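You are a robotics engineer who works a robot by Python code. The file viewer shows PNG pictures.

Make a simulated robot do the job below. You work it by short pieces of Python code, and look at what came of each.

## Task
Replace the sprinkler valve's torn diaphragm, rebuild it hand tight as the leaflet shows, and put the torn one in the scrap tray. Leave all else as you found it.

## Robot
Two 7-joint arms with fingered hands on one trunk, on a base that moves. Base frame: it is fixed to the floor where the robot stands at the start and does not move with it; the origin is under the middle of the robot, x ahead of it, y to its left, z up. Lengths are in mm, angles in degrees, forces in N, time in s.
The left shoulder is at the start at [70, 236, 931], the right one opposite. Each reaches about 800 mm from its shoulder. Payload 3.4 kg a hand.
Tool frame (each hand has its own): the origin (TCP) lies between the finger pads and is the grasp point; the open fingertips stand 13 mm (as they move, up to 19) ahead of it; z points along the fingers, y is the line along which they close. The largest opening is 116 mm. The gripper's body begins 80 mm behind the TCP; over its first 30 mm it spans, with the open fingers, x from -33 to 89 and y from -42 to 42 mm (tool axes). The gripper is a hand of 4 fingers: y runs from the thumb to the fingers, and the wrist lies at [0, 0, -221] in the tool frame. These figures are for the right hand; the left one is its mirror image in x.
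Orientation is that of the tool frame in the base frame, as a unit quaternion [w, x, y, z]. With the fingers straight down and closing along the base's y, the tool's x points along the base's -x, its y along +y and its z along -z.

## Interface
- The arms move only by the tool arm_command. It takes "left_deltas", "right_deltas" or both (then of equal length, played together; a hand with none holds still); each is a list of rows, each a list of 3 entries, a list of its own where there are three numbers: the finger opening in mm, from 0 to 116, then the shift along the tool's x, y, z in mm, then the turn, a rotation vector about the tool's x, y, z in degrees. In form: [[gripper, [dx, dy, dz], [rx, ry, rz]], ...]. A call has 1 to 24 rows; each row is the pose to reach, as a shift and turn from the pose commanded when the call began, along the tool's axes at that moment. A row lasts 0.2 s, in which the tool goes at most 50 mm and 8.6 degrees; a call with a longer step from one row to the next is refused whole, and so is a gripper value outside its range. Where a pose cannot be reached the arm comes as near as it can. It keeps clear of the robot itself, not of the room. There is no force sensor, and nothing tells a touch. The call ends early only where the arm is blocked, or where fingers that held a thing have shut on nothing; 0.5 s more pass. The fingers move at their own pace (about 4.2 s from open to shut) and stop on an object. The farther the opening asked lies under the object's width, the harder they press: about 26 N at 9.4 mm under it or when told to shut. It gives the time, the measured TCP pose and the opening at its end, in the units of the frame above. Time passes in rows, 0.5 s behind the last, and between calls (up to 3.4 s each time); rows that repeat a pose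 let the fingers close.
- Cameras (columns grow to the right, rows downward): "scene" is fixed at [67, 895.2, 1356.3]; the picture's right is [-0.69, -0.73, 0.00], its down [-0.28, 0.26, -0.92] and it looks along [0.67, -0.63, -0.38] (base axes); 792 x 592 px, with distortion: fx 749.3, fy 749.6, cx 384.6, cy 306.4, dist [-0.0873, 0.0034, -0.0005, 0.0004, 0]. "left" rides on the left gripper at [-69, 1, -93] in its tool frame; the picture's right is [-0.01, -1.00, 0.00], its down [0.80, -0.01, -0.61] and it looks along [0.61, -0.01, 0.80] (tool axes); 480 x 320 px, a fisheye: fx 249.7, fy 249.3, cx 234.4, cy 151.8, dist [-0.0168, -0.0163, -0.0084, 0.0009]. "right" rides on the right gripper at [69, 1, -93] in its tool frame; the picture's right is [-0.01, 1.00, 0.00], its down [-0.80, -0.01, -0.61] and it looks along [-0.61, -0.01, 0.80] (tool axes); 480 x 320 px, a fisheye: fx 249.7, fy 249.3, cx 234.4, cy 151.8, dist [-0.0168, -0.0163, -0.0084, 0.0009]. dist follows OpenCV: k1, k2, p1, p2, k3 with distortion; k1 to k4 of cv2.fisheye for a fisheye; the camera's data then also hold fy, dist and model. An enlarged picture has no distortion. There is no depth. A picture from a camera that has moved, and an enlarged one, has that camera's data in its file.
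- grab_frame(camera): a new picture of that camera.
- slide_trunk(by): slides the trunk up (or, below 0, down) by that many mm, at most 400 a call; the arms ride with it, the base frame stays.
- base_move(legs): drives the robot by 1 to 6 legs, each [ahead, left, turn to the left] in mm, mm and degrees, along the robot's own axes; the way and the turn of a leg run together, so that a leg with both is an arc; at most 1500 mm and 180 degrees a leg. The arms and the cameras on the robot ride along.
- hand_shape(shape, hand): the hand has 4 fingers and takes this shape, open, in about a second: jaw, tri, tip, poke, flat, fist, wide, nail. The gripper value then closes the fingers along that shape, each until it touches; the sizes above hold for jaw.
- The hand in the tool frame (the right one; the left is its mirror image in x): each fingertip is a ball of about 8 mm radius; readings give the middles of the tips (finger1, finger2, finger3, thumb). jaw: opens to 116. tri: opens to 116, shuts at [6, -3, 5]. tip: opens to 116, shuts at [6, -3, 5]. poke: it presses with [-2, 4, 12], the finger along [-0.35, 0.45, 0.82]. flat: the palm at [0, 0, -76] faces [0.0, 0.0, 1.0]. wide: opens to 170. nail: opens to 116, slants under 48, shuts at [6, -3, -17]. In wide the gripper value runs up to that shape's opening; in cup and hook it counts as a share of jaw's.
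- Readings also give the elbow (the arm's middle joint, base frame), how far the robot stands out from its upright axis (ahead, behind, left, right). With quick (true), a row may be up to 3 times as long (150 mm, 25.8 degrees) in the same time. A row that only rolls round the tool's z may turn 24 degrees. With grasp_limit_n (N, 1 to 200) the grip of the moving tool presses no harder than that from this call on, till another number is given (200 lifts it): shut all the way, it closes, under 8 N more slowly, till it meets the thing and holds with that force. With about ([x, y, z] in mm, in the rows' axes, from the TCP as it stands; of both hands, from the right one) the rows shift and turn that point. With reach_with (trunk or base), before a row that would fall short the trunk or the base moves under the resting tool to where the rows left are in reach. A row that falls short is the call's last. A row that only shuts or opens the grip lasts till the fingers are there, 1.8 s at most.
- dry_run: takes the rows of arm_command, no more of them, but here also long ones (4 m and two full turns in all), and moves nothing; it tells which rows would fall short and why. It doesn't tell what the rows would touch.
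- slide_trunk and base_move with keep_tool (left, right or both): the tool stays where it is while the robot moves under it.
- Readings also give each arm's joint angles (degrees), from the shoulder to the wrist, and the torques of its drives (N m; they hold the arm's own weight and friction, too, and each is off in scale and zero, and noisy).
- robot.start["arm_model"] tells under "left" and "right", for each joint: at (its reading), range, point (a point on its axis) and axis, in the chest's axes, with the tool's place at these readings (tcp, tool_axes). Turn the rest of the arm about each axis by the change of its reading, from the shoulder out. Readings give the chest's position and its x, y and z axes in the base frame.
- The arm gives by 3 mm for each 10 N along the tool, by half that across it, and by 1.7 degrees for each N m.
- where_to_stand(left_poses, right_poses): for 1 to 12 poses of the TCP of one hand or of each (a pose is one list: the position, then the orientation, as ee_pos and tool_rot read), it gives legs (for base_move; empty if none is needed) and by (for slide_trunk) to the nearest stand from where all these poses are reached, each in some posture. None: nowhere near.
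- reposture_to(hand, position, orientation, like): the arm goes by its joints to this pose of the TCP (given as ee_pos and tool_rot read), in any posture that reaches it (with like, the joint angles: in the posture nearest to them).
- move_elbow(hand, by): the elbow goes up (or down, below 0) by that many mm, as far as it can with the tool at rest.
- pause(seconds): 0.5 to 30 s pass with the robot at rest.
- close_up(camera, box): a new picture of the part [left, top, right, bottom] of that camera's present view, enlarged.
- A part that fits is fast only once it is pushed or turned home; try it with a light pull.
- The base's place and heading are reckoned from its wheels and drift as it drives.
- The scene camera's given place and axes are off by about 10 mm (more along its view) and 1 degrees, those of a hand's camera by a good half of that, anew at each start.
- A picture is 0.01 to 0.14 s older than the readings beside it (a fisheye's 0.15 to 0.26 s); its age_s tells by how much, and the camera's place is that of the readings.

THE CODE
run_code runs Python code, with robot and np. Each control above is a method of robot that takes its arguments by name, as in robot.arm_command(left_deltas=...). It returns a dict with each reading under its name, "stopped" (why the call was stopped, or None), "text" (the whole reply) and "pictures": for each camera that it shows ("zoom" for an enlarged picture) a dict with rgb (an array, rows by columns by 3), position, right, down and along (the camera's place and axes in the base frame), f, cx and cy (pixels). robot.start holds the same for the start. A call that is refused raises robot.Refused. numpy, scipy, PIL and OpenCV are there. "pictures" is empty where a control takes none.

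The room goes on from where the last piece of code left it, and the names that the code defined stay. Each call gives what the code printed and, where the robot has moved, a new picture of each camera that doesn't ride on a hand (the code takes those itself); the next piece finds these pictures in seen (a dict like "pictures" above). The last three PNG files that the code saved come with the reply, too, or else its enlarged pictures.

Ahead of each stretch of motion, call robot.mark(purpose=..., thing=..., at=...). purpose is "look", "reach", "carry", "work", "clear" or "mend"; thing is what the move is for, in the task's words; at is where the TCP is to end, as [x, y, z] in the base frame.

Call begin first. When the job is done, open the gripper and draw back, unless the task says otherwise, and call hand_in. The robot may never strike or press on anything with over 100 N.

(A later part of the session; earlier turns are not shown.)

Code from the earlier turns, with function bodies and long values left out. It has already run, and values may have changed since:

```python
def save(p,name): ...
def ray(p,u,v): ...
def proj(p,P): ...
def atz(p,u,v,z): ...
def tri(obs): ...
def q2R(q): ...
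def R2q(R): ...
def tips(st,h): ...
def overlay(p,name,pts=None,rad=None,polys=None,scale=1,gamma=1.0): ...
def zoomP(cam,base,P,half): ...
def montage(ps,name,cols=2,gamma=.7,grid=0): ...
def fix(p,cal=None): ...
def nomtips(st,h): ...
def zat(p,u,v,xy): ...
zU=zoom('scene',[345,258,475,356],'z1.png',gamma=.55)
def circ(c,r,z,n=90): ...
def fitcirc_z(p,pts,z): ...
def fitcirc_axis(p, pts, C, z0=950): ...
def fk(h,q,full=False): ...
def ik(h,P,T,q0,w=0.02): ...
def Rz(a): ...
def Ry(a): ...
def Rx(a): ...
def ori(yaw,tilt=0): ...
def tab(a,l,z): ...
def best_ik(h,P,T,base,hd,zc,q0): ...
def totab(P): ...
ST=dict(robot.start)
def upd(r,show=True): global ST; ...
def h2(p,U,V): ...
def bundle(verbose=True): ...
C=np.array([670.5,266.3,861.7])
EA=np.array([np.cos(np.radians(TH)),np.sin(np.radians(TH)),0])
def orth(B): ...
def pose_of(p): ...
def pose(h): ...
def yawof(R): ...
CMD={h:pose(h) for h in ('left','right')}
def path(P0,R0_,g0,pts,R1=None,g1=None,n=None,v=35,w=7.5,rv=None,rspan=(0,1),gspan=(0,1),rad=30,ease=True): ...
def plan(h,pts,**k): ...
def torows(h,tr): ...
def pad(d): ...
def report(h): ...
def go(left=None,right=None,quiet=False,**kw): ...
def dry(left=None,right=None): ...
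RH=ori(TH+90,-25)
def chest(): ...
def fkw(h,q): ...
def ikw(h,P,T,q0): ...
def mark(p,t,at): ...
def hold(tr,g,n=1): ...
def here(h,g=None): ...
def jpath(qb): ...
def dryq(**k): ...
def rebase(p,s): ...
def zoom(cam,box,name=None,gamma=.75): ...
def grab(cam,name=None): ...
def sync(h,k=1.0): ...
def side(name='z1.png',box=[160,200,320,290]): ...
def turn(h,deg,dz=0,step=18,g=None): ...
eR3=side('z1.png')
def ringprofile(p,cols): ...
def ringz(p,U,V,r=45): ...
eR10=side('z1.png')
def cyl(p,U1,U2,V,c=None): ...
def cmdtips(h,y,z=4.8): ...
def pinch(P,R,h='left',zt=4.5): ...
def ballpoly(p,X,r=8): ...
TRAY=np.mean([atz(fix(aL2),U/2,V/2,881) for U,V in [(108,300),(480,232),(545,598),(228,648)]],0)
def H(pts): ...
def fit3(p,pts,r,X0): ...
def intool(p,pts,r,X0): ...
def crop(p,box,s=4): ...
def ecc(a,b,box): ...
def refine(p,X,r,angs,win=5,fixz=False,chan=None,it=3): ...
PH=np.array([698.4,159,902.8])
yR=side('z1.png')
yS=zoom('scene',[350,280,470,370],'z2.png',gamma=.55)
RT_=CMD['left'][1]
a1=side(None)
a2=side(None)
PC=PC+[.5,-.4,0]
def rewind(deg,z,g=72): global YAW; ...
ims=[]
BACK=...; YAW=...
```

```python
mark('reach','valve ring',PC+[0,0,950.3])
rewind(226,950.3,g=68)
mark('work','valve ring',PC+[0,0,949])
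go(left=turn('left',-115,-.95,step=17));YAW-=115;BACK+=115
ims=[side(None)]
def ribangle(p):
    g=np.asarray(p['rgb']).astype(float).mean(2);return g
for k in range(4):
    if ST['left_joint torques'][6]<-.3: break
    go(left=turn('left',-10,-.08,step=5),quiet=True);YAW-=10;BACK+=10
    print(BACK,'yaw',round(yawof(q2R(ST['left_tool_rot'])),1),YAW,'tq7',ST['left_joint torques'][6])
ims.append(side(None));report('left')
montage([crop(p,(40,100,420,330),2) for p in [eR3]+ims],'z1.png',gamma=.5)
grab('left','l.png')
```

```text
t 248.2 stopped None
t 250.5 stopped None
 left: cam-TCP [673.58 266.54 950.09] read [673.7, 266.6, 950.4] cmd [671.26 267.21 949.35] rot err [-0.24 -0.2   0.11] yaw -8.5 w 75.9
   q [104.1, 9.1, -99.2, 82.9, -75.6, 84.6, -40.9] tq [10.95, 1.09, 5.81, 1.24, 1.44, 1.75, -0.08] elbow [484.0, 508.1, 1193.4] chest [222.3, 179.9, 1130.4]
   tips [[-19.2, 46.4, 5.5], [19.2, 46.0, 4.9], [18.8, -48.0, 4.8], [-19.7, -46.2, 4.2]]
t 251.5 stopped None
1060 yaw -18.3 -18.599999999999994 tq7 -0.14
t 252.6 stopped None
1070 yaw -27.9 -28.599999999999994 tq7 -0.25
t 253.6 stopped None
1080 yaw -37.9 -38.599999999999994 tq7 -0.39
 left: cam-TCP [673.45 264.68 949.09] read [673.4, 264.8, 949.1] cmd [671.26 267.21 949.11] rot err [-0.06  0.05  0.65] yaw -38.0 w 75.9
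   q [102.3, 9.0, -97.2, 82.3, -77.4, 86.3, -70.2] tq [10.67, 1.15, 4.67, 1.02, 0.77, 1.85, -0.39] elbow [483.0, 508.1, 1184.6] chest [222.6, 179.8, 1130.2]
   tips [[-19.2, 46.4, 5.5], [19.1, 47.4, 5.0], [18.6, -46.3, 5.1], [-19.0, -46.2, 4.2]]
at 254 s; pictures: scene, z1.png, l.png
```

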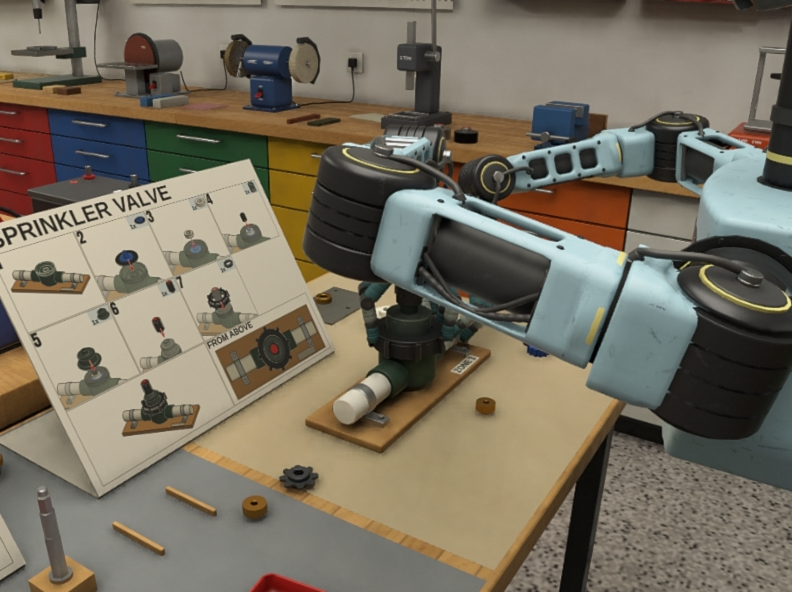

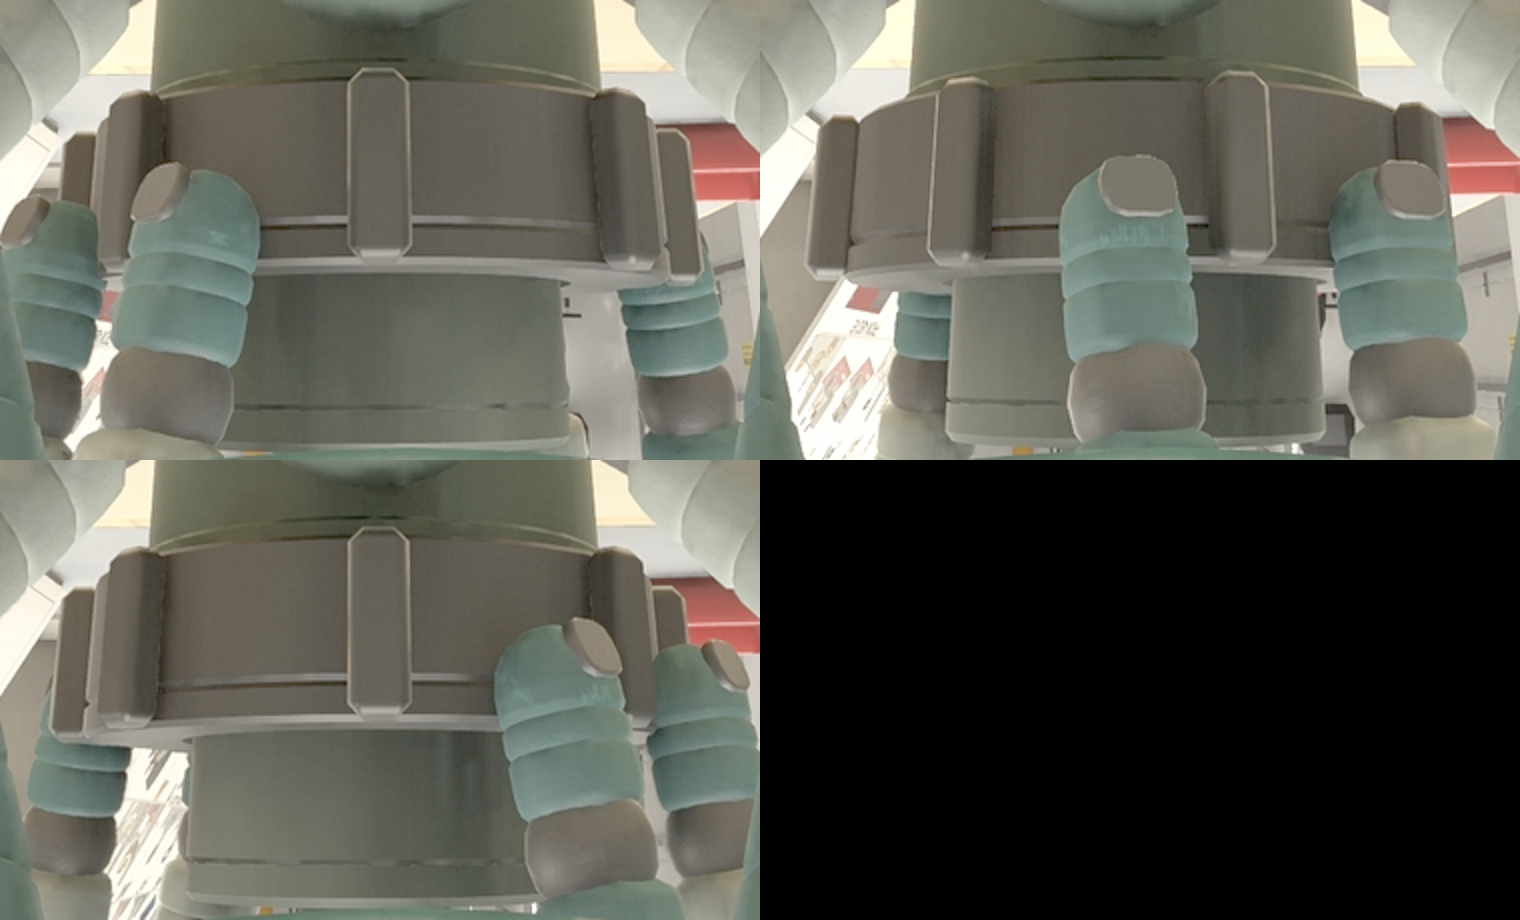

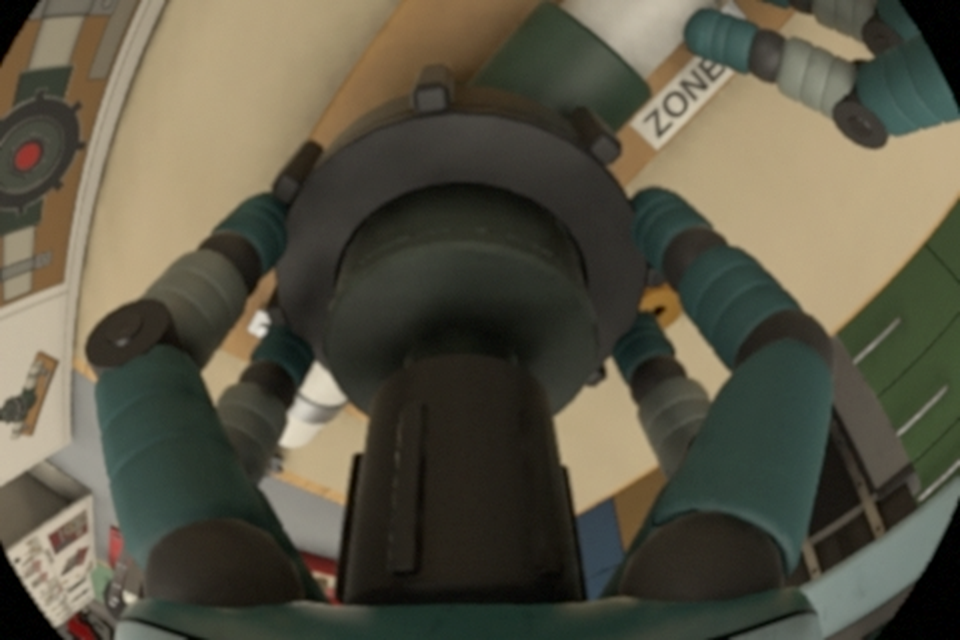

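```python
ims=[]
for k in range(2):
    go(left=turn('left',-4,0,step=2),quiet=True);YAW-=4;BACK+=4
    print(BACK,'yaw',round(yawof(q2R(ST['left_tool_rot'])),1),YAW,'tq7',ST['left_joint torques'][6])
    ims.append(side(None))
    if ST['left_joint torques'][6]<-.75: break
montage([crop(p,(40,100,420,330),2) for p in ims],'z1.png',gamma=.5)
grab('left','l.png');report('left');report('right')
```

```text
t 254.7 stopped None
1084 yaw -41.7 -42.599999999999994 tq7 -0.41
t 255.7 stopped None
1088 yaw -44.7 -46.599999999999994 tq7 -0.9
 left: cam-TCP [672.97 264.8  949.67] read [673.1, 264.8, 949.8] cmd [671.26 267.21 949.11] rot err [-0.3  -0.16  1.91] yaw -44.7 w 75.6
   q [101.9, 9.3, -96.7, 82.7, -77.8, 86.4, -76.8] tq [11.86, 0.52, 5.77, 0.89, 0.47, 1.35, -0.9] elbow [483.7, 508.4, 1185.2] chest [222.4, 179.9, 1130.2]
   tips [[-19.2, 46.4, 5.5], [18.7, 46.4, 5.3], [18.6, -46.3, 5.1], [-20.2, -46.2, 3.7]]
 right: cam-TCP [698.41 158.13 902.94] read [698.3, 157.8, 903.0] cmd [698.4 159.  902.8] rot err [ 1.07  0.24 -0.17] yaw -255.8 w 29.8
   q [97.0, 57.0, -102.9, 107.8, -70.4, 62.6, 44.9] tq [6.97, 2.48, 5.09, -3.19, -1.28, 0.44, -0.12] elbow [565.6, -194.8, 1145.6] chest [222.4, 179.9, 1130.2]
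   tips [[18.3, 20.5, 3.2], [-18.7, 15.0, 2.2], [-18.9, -18.3, 2.6], [18.6, -21.7, 4.8]]
at 256 s; pictures: scene, z1.png, l.png
```

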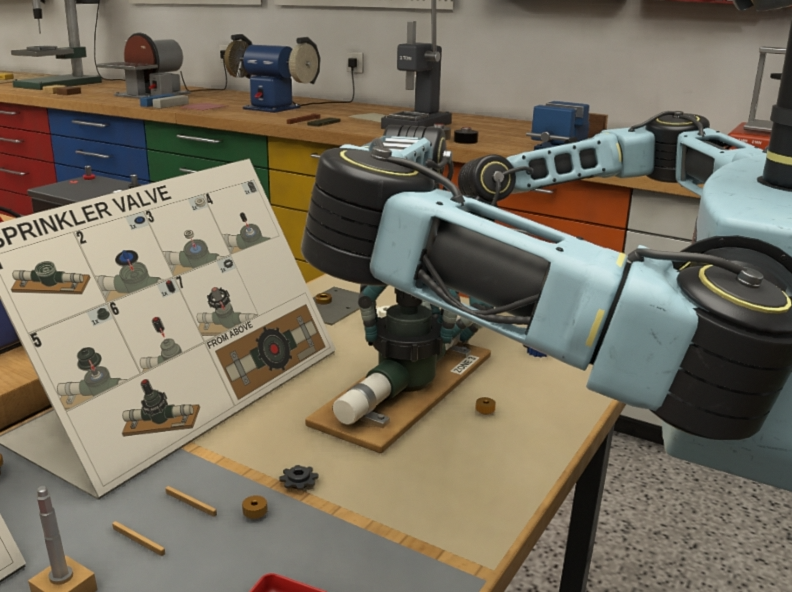

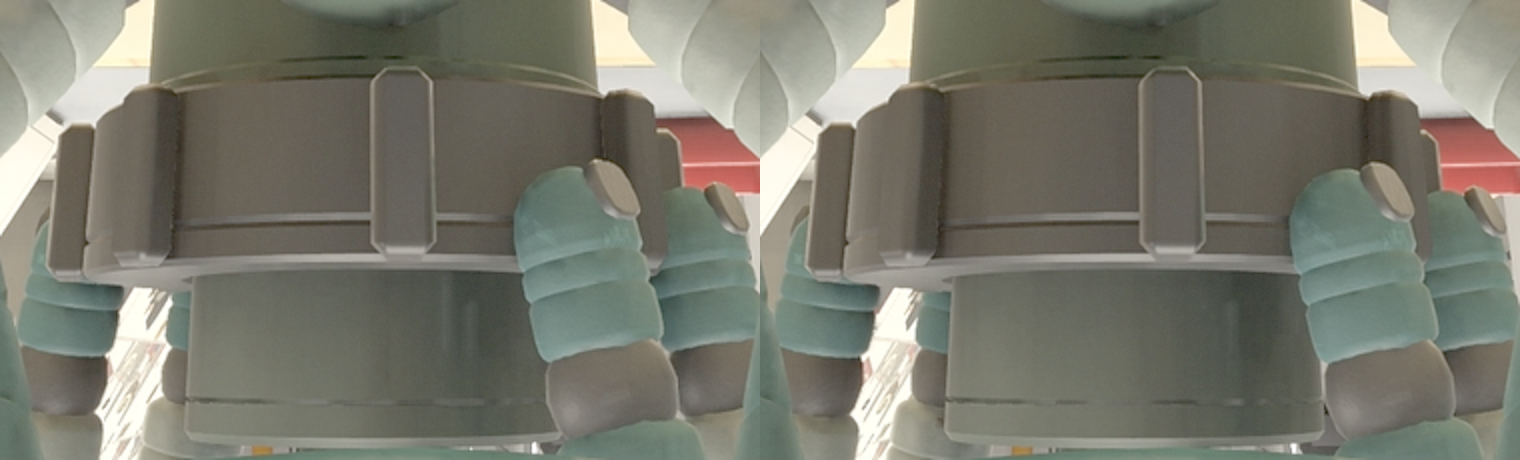

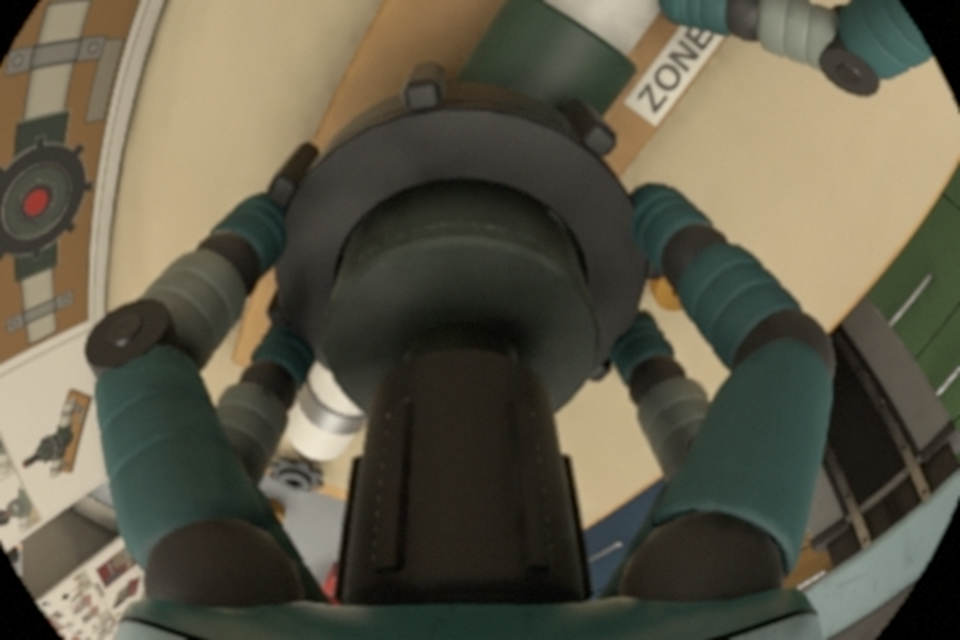

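```python
END=tab(-50,25,1125)
mark('clear','sprinkler valve',END)
go(left=here('left',106),right=here('right',60),quiet=True)
go(left=plan('left',[PC+[0,0,1085],END],n=9,rad=25),right=plan('right',[PH-RH[:,2]*100,tab(-40,-215,1050)],n=9))
fz=zoom('scene',[290,240,600,470],'z1.png',gamma=1)
fL=grab('left','l.png');fR=grab('right')
u,v=proj(fix(fL),TRAY)[0];print(u,v)
fT=zoom('left',[max(0,u-40),max(0,v-40),min(480,u+40),min(320,v+40)])
fU=zoom('scene',[345,258,475,356])
montage([zU,fU,fT,fR],'z2.png',gamma=.6)
```

```text
t 258.0 stopped None
t 260.6 stopped None
 left: cam-TCP [ 617.22  274.22 1125.6 ] read [617.2, 274.3, 1125.4] cmd [ 617.4   276.32 1125.  ] rot err [0.05 0.03 0.1 ] yaw -46.5 w 108.0
   q [118.3, 12.7, -84.5, 83.3, -63.3, 103.9, -75.8] tq [10.48, 1.83, 5.67, -1.65, -0.12, -0.06, -0.04] elbow [452.5, 517.4, 1261.3] chest [220.5, 177.6, 1130.3]
   tips [[-18.6, 61.9, 5.0], [18.6, 61.0, 5.2], [18.8, -60.4, 4.8], [-19.1, -60.5, 4.7]]
 right: cam-TCP [ 688.06   46.07 1050.31] read [688.2, 46.1, 1050.6] cmd [ 686.77   46.34 1050.  ] rot err [ 0.14 -0.06 -0.11] yaw -255.7 w 60.2
   q [110.5, 73.7, -91.3, 108.8, -58.7, 89.6, 39.4] tq [5.56, -3.78, 5.75, -1.43, 0.22, -0.1, -0.04] elbow [504.3, -255.3, 1164.4] chest [220.5, 177.6, 1130.3]
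   tips [[19.0, 37.7, 4.8], [-18.9, 38.4, 3.7], [-19.2, -37.6, 5.5], [19.2, -38.1, 5.2]]
183.65938730710474 223.66153321725312
at 261 s; pictures: scene, z1.png, l.png, z2.png
```

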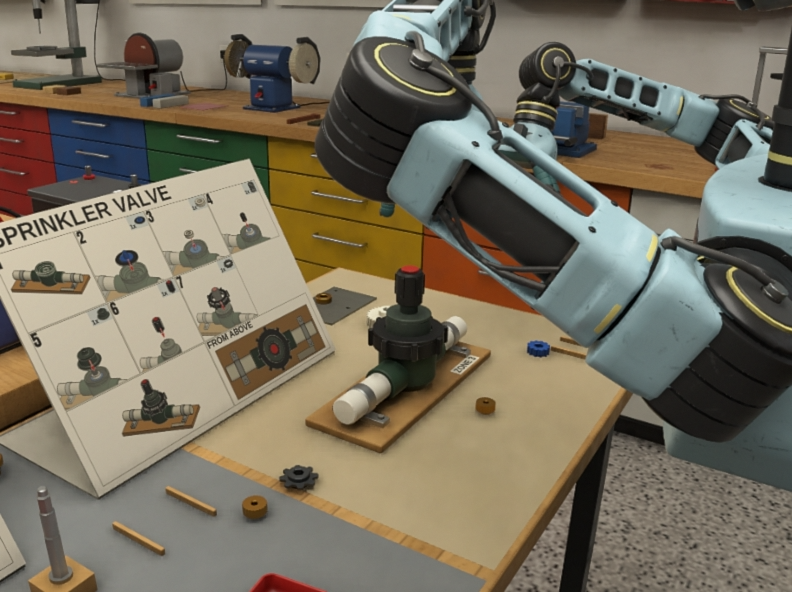

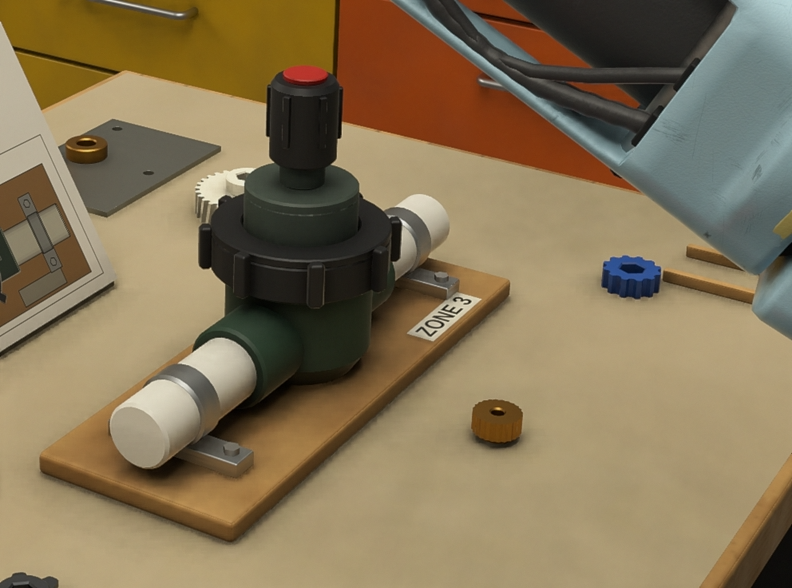

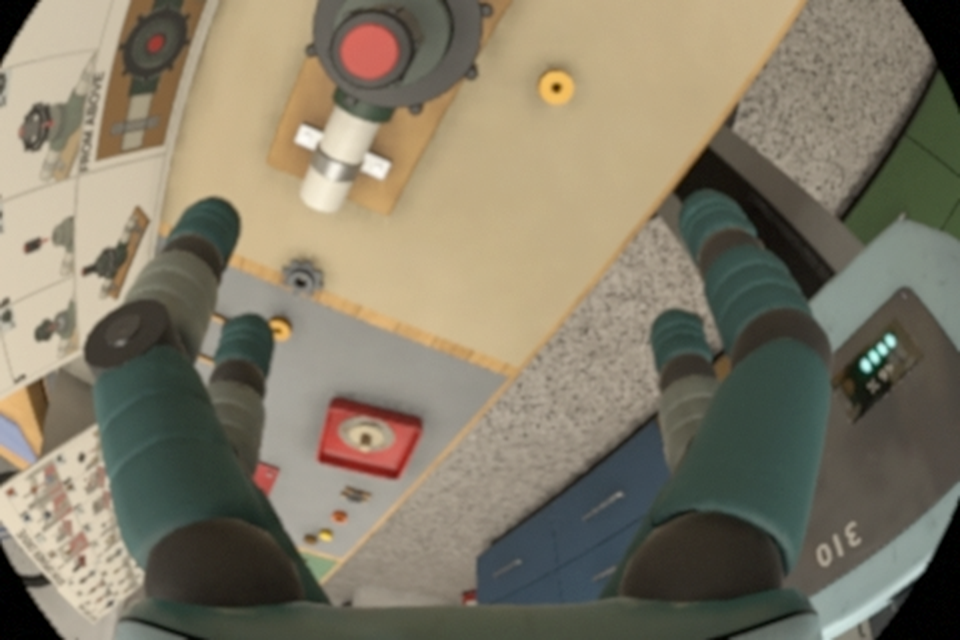

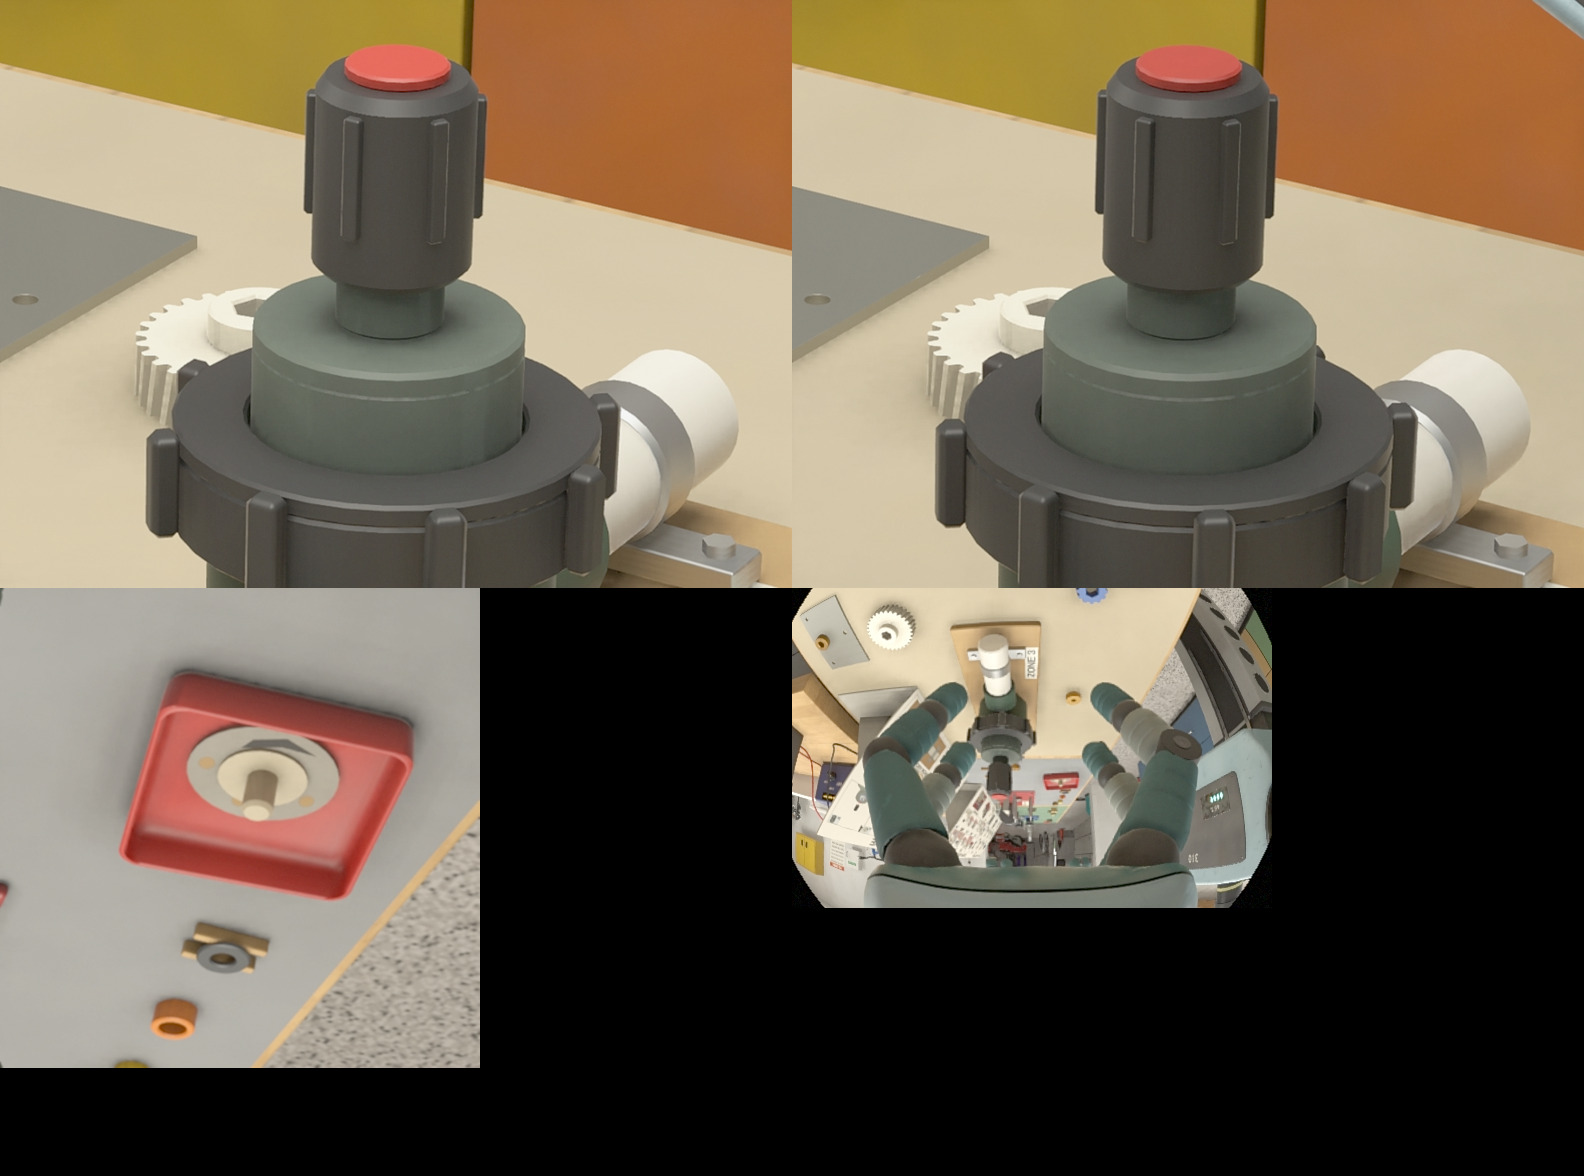

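Request:
hand_in()

```text
Handed in.
```

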